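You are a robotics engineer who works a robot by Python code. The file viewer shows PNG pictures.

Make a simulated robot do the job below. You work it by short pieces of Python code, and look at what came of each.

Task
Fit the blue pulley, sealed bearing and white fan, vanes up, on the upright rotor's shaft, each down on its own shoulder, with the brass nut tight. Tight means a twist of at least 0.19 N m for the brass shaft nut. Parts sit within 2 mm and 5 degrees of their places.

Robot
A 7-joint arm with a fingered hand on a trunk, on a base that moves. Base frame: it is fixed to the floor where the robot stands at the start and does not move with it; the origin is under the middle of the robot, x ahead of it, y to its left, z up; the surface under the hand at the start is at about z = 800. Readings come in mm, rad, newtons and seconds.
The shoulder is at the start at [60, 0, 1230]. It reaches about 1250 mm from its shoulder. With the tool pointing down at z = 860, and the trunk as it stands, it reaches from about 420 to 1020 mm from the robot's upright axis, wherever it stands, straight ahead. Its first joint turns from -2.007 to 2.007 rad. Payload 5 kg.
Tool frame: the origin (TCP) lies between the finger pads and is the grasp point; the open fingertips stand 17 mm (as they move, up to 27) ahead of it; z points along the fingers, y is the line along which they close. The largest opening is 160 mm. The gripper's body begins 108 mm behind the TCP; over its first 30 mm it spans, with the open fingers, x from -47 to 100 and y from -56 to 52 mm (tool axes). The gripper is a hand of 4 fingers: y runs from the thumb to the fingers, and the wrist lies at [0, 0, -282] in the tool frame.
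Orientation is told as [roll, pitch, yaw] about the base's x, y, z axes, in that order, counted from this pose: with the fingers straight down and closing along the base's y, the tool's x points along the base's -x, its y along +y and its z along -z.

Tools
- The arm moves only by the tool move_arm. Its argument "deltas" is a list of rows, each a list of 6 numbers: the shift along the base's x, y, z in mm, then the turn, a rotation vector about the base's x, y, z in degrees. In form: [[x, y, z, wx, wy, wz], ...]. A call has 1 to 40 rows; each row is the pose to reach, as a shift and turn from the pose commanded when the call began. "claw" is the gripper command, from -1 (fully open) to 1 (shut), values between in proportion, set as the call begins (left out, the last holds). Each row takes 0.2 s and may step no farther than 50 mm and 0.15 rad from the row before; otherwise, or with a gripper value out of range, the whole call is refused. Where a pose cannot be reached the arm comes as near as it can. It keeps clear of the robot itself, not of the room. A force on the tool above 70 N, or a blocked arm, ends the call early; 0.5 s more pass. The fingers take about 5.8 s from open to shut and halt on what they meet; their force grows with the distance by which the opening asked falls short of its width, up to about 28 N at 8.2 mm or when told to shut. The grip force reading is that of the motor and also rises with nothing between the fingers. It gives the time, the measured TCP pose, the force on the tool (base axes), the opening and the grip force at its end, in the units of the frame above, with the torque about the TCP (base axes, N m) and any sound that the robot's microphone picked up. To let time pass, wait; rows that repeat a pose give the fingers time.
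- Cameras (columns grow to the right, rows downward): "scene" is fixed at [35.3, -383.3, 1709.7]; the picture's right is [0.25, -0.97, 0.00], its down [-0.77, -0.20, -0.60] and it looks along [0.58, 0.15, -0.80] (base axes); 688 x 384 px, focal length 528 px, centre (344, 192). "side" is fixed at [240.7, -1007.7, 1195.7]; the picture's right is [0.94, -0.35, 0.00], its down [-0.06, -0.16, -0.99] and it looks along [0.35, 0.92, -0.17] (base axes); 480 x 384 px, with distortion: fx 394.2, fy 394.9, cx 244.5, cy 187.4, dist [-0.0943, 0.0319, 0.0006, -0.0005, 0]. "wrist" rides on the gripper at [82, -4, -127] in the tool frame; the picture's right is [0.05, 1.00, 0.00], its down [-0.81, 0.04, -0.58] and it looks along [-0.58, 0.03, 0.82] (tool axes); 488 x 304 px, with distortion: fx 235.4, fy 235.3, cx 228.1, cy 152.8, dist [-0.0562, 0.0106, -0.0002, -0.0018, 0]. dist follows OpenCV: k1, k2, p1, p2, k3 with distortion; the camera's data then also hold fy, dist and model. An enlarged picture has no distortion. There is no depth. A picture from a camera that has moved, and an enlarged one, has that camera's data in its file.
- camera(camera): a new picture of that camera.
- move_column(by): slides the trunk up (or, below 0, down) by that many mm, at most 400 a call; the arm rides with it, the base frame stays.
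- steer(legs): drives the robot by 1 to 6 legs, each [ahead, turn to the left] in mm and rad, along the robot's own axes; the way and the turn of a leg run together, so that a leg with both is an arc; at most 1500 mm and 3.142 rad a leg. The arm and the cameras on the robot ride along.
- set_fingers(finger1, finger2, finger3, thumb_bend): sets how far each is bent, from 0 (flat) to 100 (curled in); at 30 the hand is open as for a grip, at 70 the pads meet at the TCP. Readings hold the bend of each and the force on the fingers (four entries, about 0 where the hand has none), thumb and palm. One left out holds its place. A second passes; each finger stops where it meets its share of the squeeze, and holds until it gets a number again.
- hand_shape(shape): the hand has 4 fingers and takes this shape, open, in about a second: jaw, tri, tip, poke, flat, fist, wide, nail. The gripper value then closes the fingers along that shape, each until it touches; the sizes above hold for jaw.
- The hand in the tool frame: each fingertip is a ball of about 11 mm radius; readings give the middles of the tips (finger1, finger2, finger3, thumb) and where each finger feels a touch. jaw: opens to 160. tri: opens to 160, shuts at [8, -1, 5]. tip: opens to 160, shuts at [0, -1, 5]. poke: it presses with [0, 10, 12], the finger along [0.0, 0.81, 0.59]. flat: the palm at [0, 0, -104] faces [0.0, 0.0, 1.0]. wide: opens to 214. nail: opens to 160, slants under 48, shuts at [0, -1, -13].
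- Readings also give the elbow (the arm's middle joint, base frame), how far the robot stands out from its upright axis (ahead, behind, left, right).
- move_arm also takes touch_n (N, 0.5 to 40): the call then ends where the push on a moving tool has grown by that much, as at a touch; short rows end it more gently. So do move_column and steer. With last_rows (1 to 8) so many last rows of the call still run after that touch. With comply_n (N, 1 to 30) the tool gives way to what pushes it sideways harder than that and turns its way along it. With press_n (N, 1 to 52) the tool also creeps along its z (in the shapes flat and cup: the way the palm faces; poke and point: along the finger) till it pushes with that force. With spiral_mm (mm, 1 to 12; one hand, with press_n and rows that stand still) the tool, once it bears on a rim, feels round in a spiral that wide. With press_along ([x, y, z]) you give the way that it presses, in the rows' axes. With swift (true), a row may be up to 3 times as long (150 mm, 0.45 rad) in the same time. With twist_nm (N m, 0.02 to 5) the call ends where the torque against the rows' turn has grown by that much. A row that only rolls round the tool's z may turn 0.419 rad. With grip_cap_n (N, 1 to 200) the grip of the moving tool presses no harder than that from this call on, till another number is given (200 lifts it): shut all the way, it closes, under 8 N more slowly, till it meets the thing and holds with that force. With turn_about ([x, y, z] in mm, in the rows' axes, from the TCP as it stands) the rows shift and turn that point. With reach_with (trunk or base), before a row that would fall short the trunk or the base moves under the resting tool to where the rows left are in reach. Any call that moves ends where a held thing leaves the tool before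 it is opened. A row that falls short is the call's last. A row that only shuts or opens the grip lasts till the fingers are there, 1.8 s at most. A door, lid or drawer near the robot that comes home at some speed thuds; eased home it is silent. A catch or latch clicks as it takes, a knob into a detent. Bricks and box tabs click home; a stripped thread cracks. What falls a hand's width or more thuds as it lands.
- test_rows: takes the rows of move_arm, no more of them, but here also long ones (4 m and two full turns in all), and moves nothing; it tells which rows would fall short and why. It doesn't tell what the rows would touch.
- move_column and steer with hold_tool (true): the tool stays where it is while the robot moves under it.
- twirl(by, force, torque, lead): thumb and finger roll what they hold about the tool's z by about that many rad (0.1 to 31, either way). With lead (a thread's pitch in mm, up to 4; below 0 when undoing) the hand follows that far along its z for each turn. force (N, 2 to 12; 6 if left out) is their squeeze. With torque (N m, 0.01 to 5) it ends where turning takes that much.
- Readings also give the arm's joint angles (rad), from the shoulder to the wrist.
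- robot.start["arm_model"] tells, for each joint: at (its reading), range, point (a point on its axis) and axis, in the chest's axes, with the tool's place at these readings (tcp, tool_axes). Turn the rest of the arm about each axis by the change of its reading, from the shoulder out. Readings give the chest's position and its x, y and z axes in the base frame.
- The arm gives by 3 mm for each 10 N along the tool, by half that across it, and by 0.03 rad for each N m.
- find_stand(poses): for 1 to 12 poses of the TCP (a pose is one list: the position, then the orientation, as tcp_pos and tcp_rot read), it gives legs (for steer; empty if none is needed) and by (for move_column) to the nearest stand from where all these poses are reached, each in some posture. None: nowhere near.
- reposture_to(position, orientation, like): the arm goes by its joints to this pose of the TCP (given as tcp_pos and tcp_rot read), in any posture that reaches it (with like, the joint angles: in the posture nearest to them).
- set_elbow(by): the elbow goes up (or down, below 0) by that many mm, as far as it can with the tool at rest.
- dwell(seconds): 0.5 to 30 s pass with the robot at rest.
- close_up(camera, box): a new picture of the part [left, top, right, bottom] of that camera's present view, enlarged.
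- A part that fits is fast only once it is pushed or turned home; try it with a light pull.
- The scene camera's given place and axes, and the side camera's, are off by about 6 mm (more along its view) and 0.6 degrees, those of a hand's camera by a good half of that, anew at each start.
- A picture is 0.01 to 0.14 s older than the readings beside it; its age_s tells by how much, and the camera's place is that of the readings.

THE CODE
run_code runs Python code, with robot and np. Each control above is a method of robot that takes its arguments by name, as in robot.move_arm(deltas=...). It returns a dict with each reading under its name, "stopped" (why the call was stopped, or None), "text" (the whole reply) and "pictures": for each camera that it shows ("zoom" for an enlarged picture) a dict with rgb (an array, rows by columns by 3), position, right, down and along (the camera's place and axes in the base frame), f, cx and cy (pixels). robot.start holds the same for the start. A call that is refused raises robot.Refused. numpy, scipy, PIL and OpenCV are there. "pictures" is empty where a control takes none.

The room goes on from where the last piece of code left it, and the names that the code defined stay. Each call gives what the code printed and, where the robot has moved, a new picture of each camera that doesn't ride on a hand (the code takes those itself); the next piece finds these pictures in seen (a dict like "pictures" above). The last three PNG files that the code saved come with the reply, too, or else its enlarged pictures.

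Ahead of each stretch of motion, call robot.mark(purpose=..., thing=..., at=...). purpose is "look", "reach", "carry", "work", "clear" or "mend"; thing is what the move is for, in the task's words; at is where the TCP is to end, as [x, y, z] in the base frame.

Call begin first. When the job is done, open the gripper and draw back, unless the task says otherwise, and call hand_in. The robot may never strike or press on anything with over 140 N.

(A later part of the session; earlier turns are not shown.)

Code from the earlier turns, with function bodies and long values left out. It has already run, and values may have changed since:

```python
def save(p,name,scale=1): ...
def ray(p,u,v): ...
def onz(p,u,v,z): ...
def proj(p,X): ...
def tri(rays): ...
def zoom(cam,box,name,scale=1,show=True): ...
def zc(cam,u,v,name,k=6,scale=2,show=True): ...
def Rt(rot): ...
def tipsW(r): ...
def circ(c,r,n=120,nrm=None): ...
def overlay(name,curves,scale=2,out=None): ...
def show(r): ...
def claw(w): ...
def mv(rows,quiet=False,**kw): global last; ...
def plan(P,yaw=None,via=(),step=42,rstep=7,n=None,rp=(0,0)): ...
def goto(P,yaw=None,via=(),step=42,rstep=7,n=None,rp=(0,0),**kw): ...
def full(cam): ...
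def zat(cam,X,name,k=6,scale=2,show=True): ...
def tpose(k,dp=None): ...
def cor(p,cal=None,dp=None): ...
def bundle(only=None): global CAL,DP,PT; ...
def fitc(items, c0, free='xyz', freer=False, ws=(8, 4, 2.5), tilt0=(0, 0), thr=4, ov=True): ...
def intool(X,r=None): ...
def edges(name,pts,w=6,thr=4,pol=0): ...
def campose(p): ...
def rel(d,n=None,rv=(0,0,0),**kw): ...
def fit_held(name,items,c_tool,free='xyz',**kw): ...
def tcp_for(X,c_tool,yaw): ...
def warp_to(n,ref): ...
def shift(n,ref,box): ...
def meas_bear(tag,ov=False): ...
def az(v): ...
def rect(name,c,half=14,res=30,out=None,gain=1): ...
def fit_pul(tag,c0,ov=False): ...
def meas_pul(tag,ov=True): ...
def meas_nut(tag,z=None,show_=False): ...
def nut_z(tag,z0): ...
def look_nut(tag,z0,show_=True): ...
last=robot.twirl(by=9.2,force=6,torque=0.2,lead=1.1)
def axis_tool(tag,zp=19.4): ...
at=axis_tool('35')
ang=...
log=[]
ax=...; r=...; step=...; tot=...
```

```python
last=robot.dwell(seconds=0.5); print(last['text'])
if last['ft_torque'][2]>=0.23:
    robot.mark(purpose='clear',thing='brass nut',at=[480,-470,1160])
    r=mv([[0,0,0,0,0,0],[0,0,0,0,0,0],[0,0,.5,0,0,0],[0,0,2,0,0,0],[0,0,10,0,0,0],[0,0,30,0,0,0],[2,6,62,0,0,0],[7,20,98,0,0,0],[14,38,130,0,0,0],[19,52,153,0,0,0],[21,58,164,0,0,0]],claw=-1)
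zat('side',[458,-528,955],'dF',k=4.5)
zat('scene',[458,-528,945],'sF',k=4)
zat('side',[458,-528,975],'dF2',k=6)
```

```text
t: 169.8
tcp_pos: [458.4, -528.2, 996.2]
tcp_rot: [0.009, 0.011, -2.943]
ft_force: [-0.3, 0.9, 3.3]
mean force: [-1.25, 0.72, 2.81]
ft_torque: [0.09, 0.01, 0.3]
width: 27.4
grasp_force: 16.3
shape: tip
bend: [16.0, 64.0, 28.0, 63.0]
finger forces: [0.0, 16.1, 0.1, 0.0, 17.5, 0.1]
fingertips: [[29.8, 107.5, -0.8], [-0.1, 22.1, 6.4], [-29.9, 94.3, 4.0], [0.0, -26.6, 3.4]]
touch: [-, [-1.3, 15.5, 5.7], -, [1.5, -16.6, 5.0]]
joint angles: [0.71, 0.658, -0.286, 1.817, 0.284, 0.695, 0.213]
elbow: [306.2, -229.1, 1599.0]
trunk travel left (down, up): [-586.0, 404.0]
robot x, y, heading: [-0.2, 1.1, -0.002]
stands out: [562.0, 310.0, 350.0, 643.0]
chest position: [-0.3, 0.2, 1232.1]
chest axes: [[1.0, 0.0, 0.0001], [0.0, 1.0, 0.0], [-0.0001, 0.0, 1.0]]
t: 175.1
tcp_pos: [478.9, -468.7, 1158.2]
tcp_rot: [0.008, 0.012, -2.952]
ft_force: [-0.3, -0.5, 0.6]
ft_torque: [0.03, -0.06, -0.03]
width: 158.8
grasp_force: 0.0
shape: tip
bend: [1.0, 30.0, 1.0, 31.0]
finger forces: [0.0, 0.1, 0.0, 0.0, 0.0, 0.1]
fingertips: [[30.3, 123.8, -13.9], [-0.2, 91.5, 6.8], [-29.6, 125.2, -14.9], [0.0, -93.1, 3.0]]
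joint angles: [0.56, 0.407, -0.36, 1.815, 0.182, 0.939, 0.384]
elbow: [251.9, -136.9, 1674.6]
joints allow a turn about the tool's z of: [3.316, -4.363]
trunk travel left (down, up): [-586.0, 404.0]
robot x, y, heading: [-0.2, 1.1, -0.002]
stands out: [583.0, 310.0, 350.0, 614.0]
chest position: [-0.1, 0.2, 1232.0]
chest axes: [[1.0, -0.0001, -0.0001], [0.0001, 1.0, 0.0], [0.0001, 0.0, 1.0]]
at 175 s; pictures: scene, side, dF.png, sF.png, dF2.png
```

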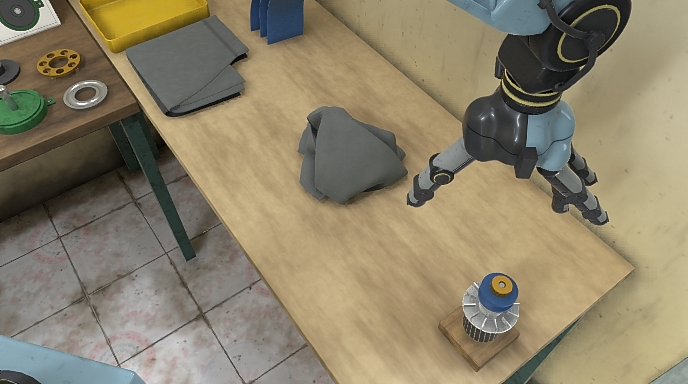

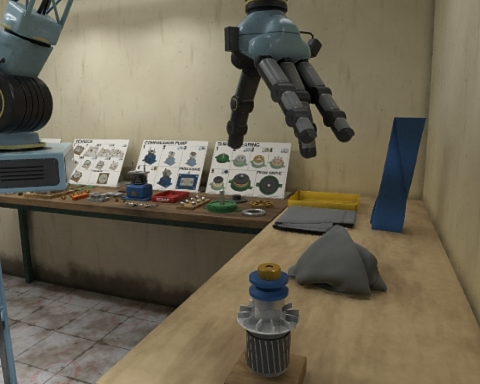

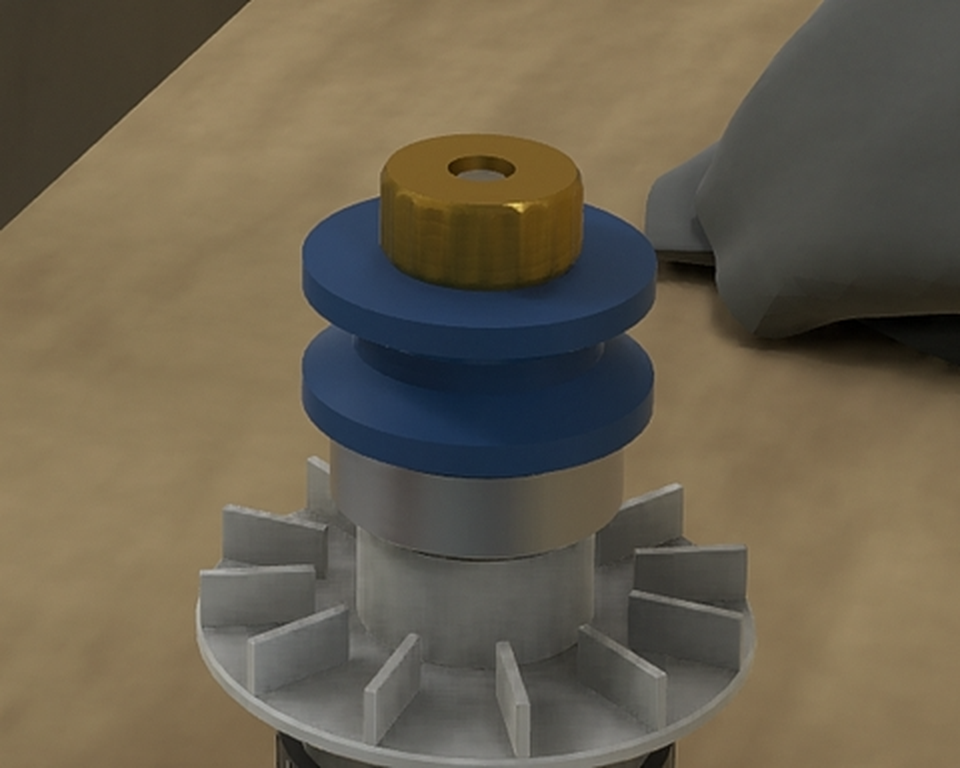

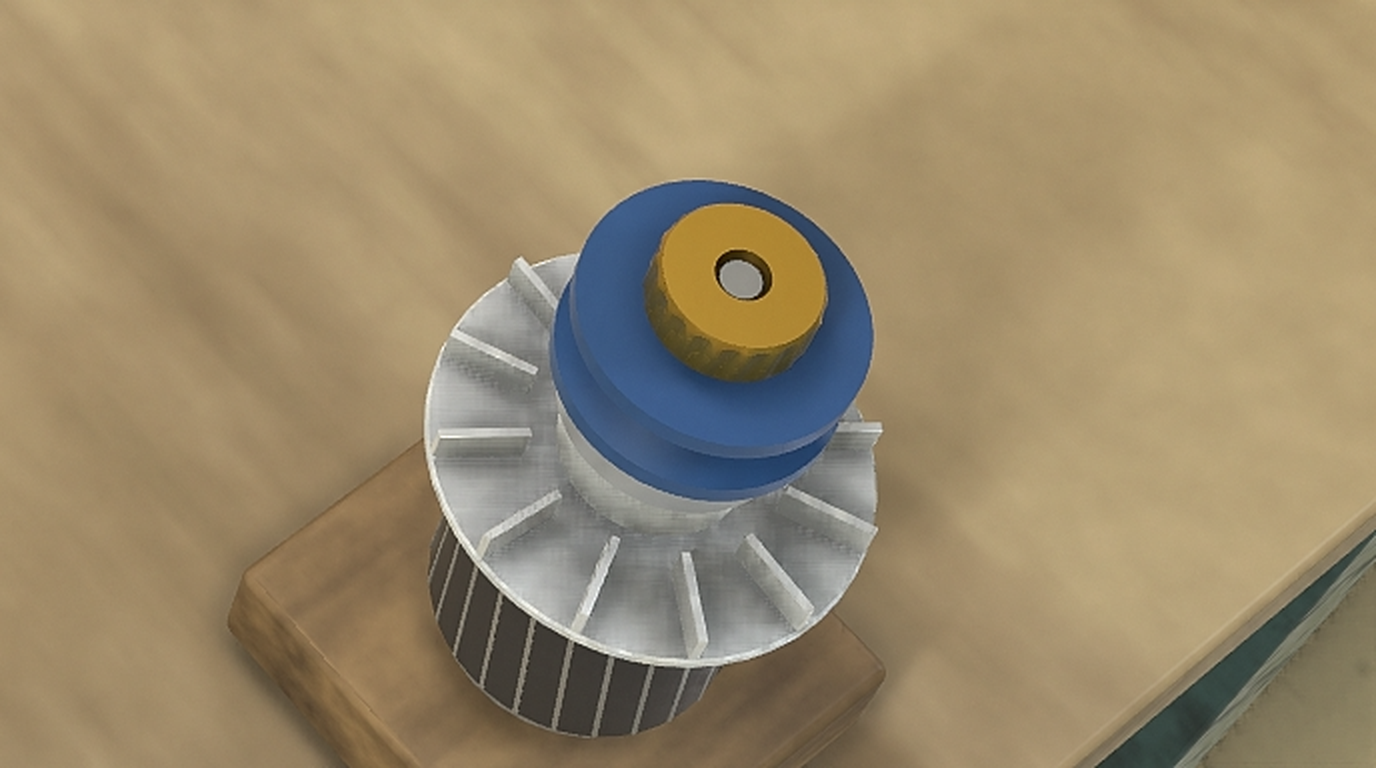

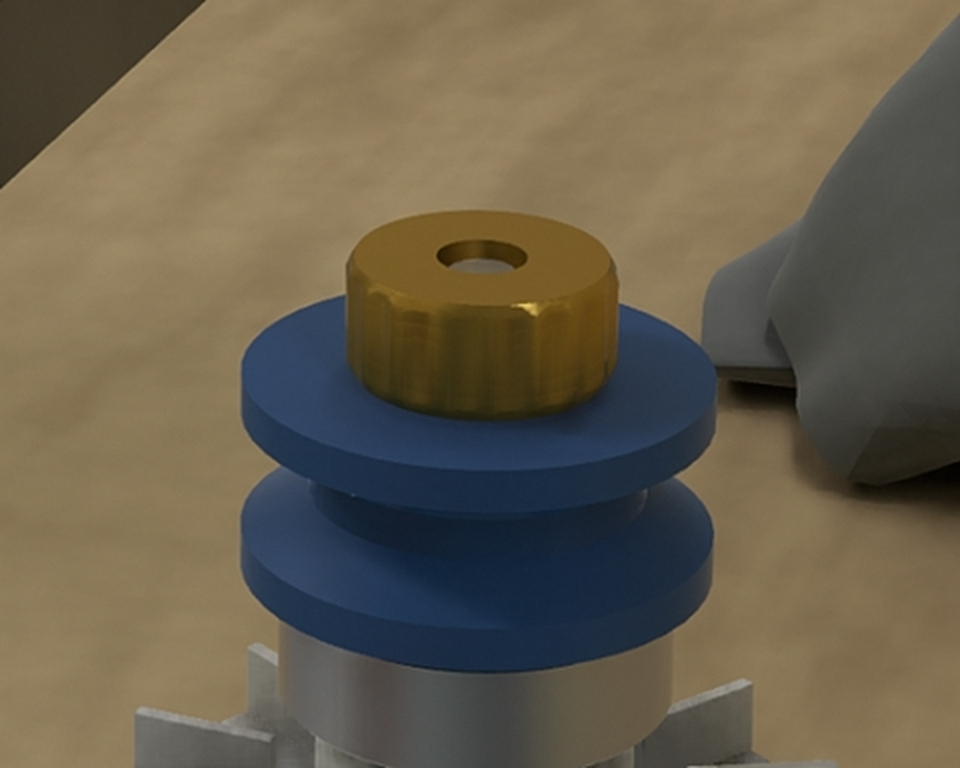

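```python
print('nut top'); fitc([('sF',5.28,0,1),('dF2',5.28,0,1)],[458.3,-528,990.4],'xyz',ws=(3,2,2),thr=2,ov=False)
print('pulley'); fit_pul('F',[458.2,-528,976])
print('bearing top'); fitc([('dF',23.2,-14,0,(200,300))],[458.2,-527.9,950],'z',ws=(3,2,2),thr=1.5,ov=False)
print('fan top'); fitc([('sF',44.93,-22,0,(85,240)),('dF',44.93,-22,0,(165,325))],[458.2,-528,934],'xyzt',ws=(4,2,2),ov=False)
print('stand shift px',shift('sF','s_rotor',(160,130,260,280)))
```

```text
nut top
fit [ 458.376 -528.018  990.44 ] tilt deg [0. 0.] r [5.28] n 217 med 0.049
pulley
fit [ 458.087 -527.757  975.908] tilt deg [0. 0.] r [28.03, 28.03] n 131 med 0.083
fit [ 458.148 -527.705  975.869] tilt deg [0.093 0.205] r [28.03, 28.03] n 214 med 0.06
top [-0.002  0.195] bottom [-0.041  0.109] 951.8685432854959
bearing top
fit [ 458.2   -527.9    950.322] tilt deg [0. 0.] r [23.2] n 34 med 0.101
fan top
fit [ 457.991 -527.547  934.149] tilt deg [ 0.651 -0.041] r [44.93] n 90 med 0.052
stand shift px ((0.06398329041758188, 0.0503478467681191), 0.9684442972819011)
at 175 s; pictures: none, as the robot has not moved
```

Request:
hand_in()

```text
Handed in.
```

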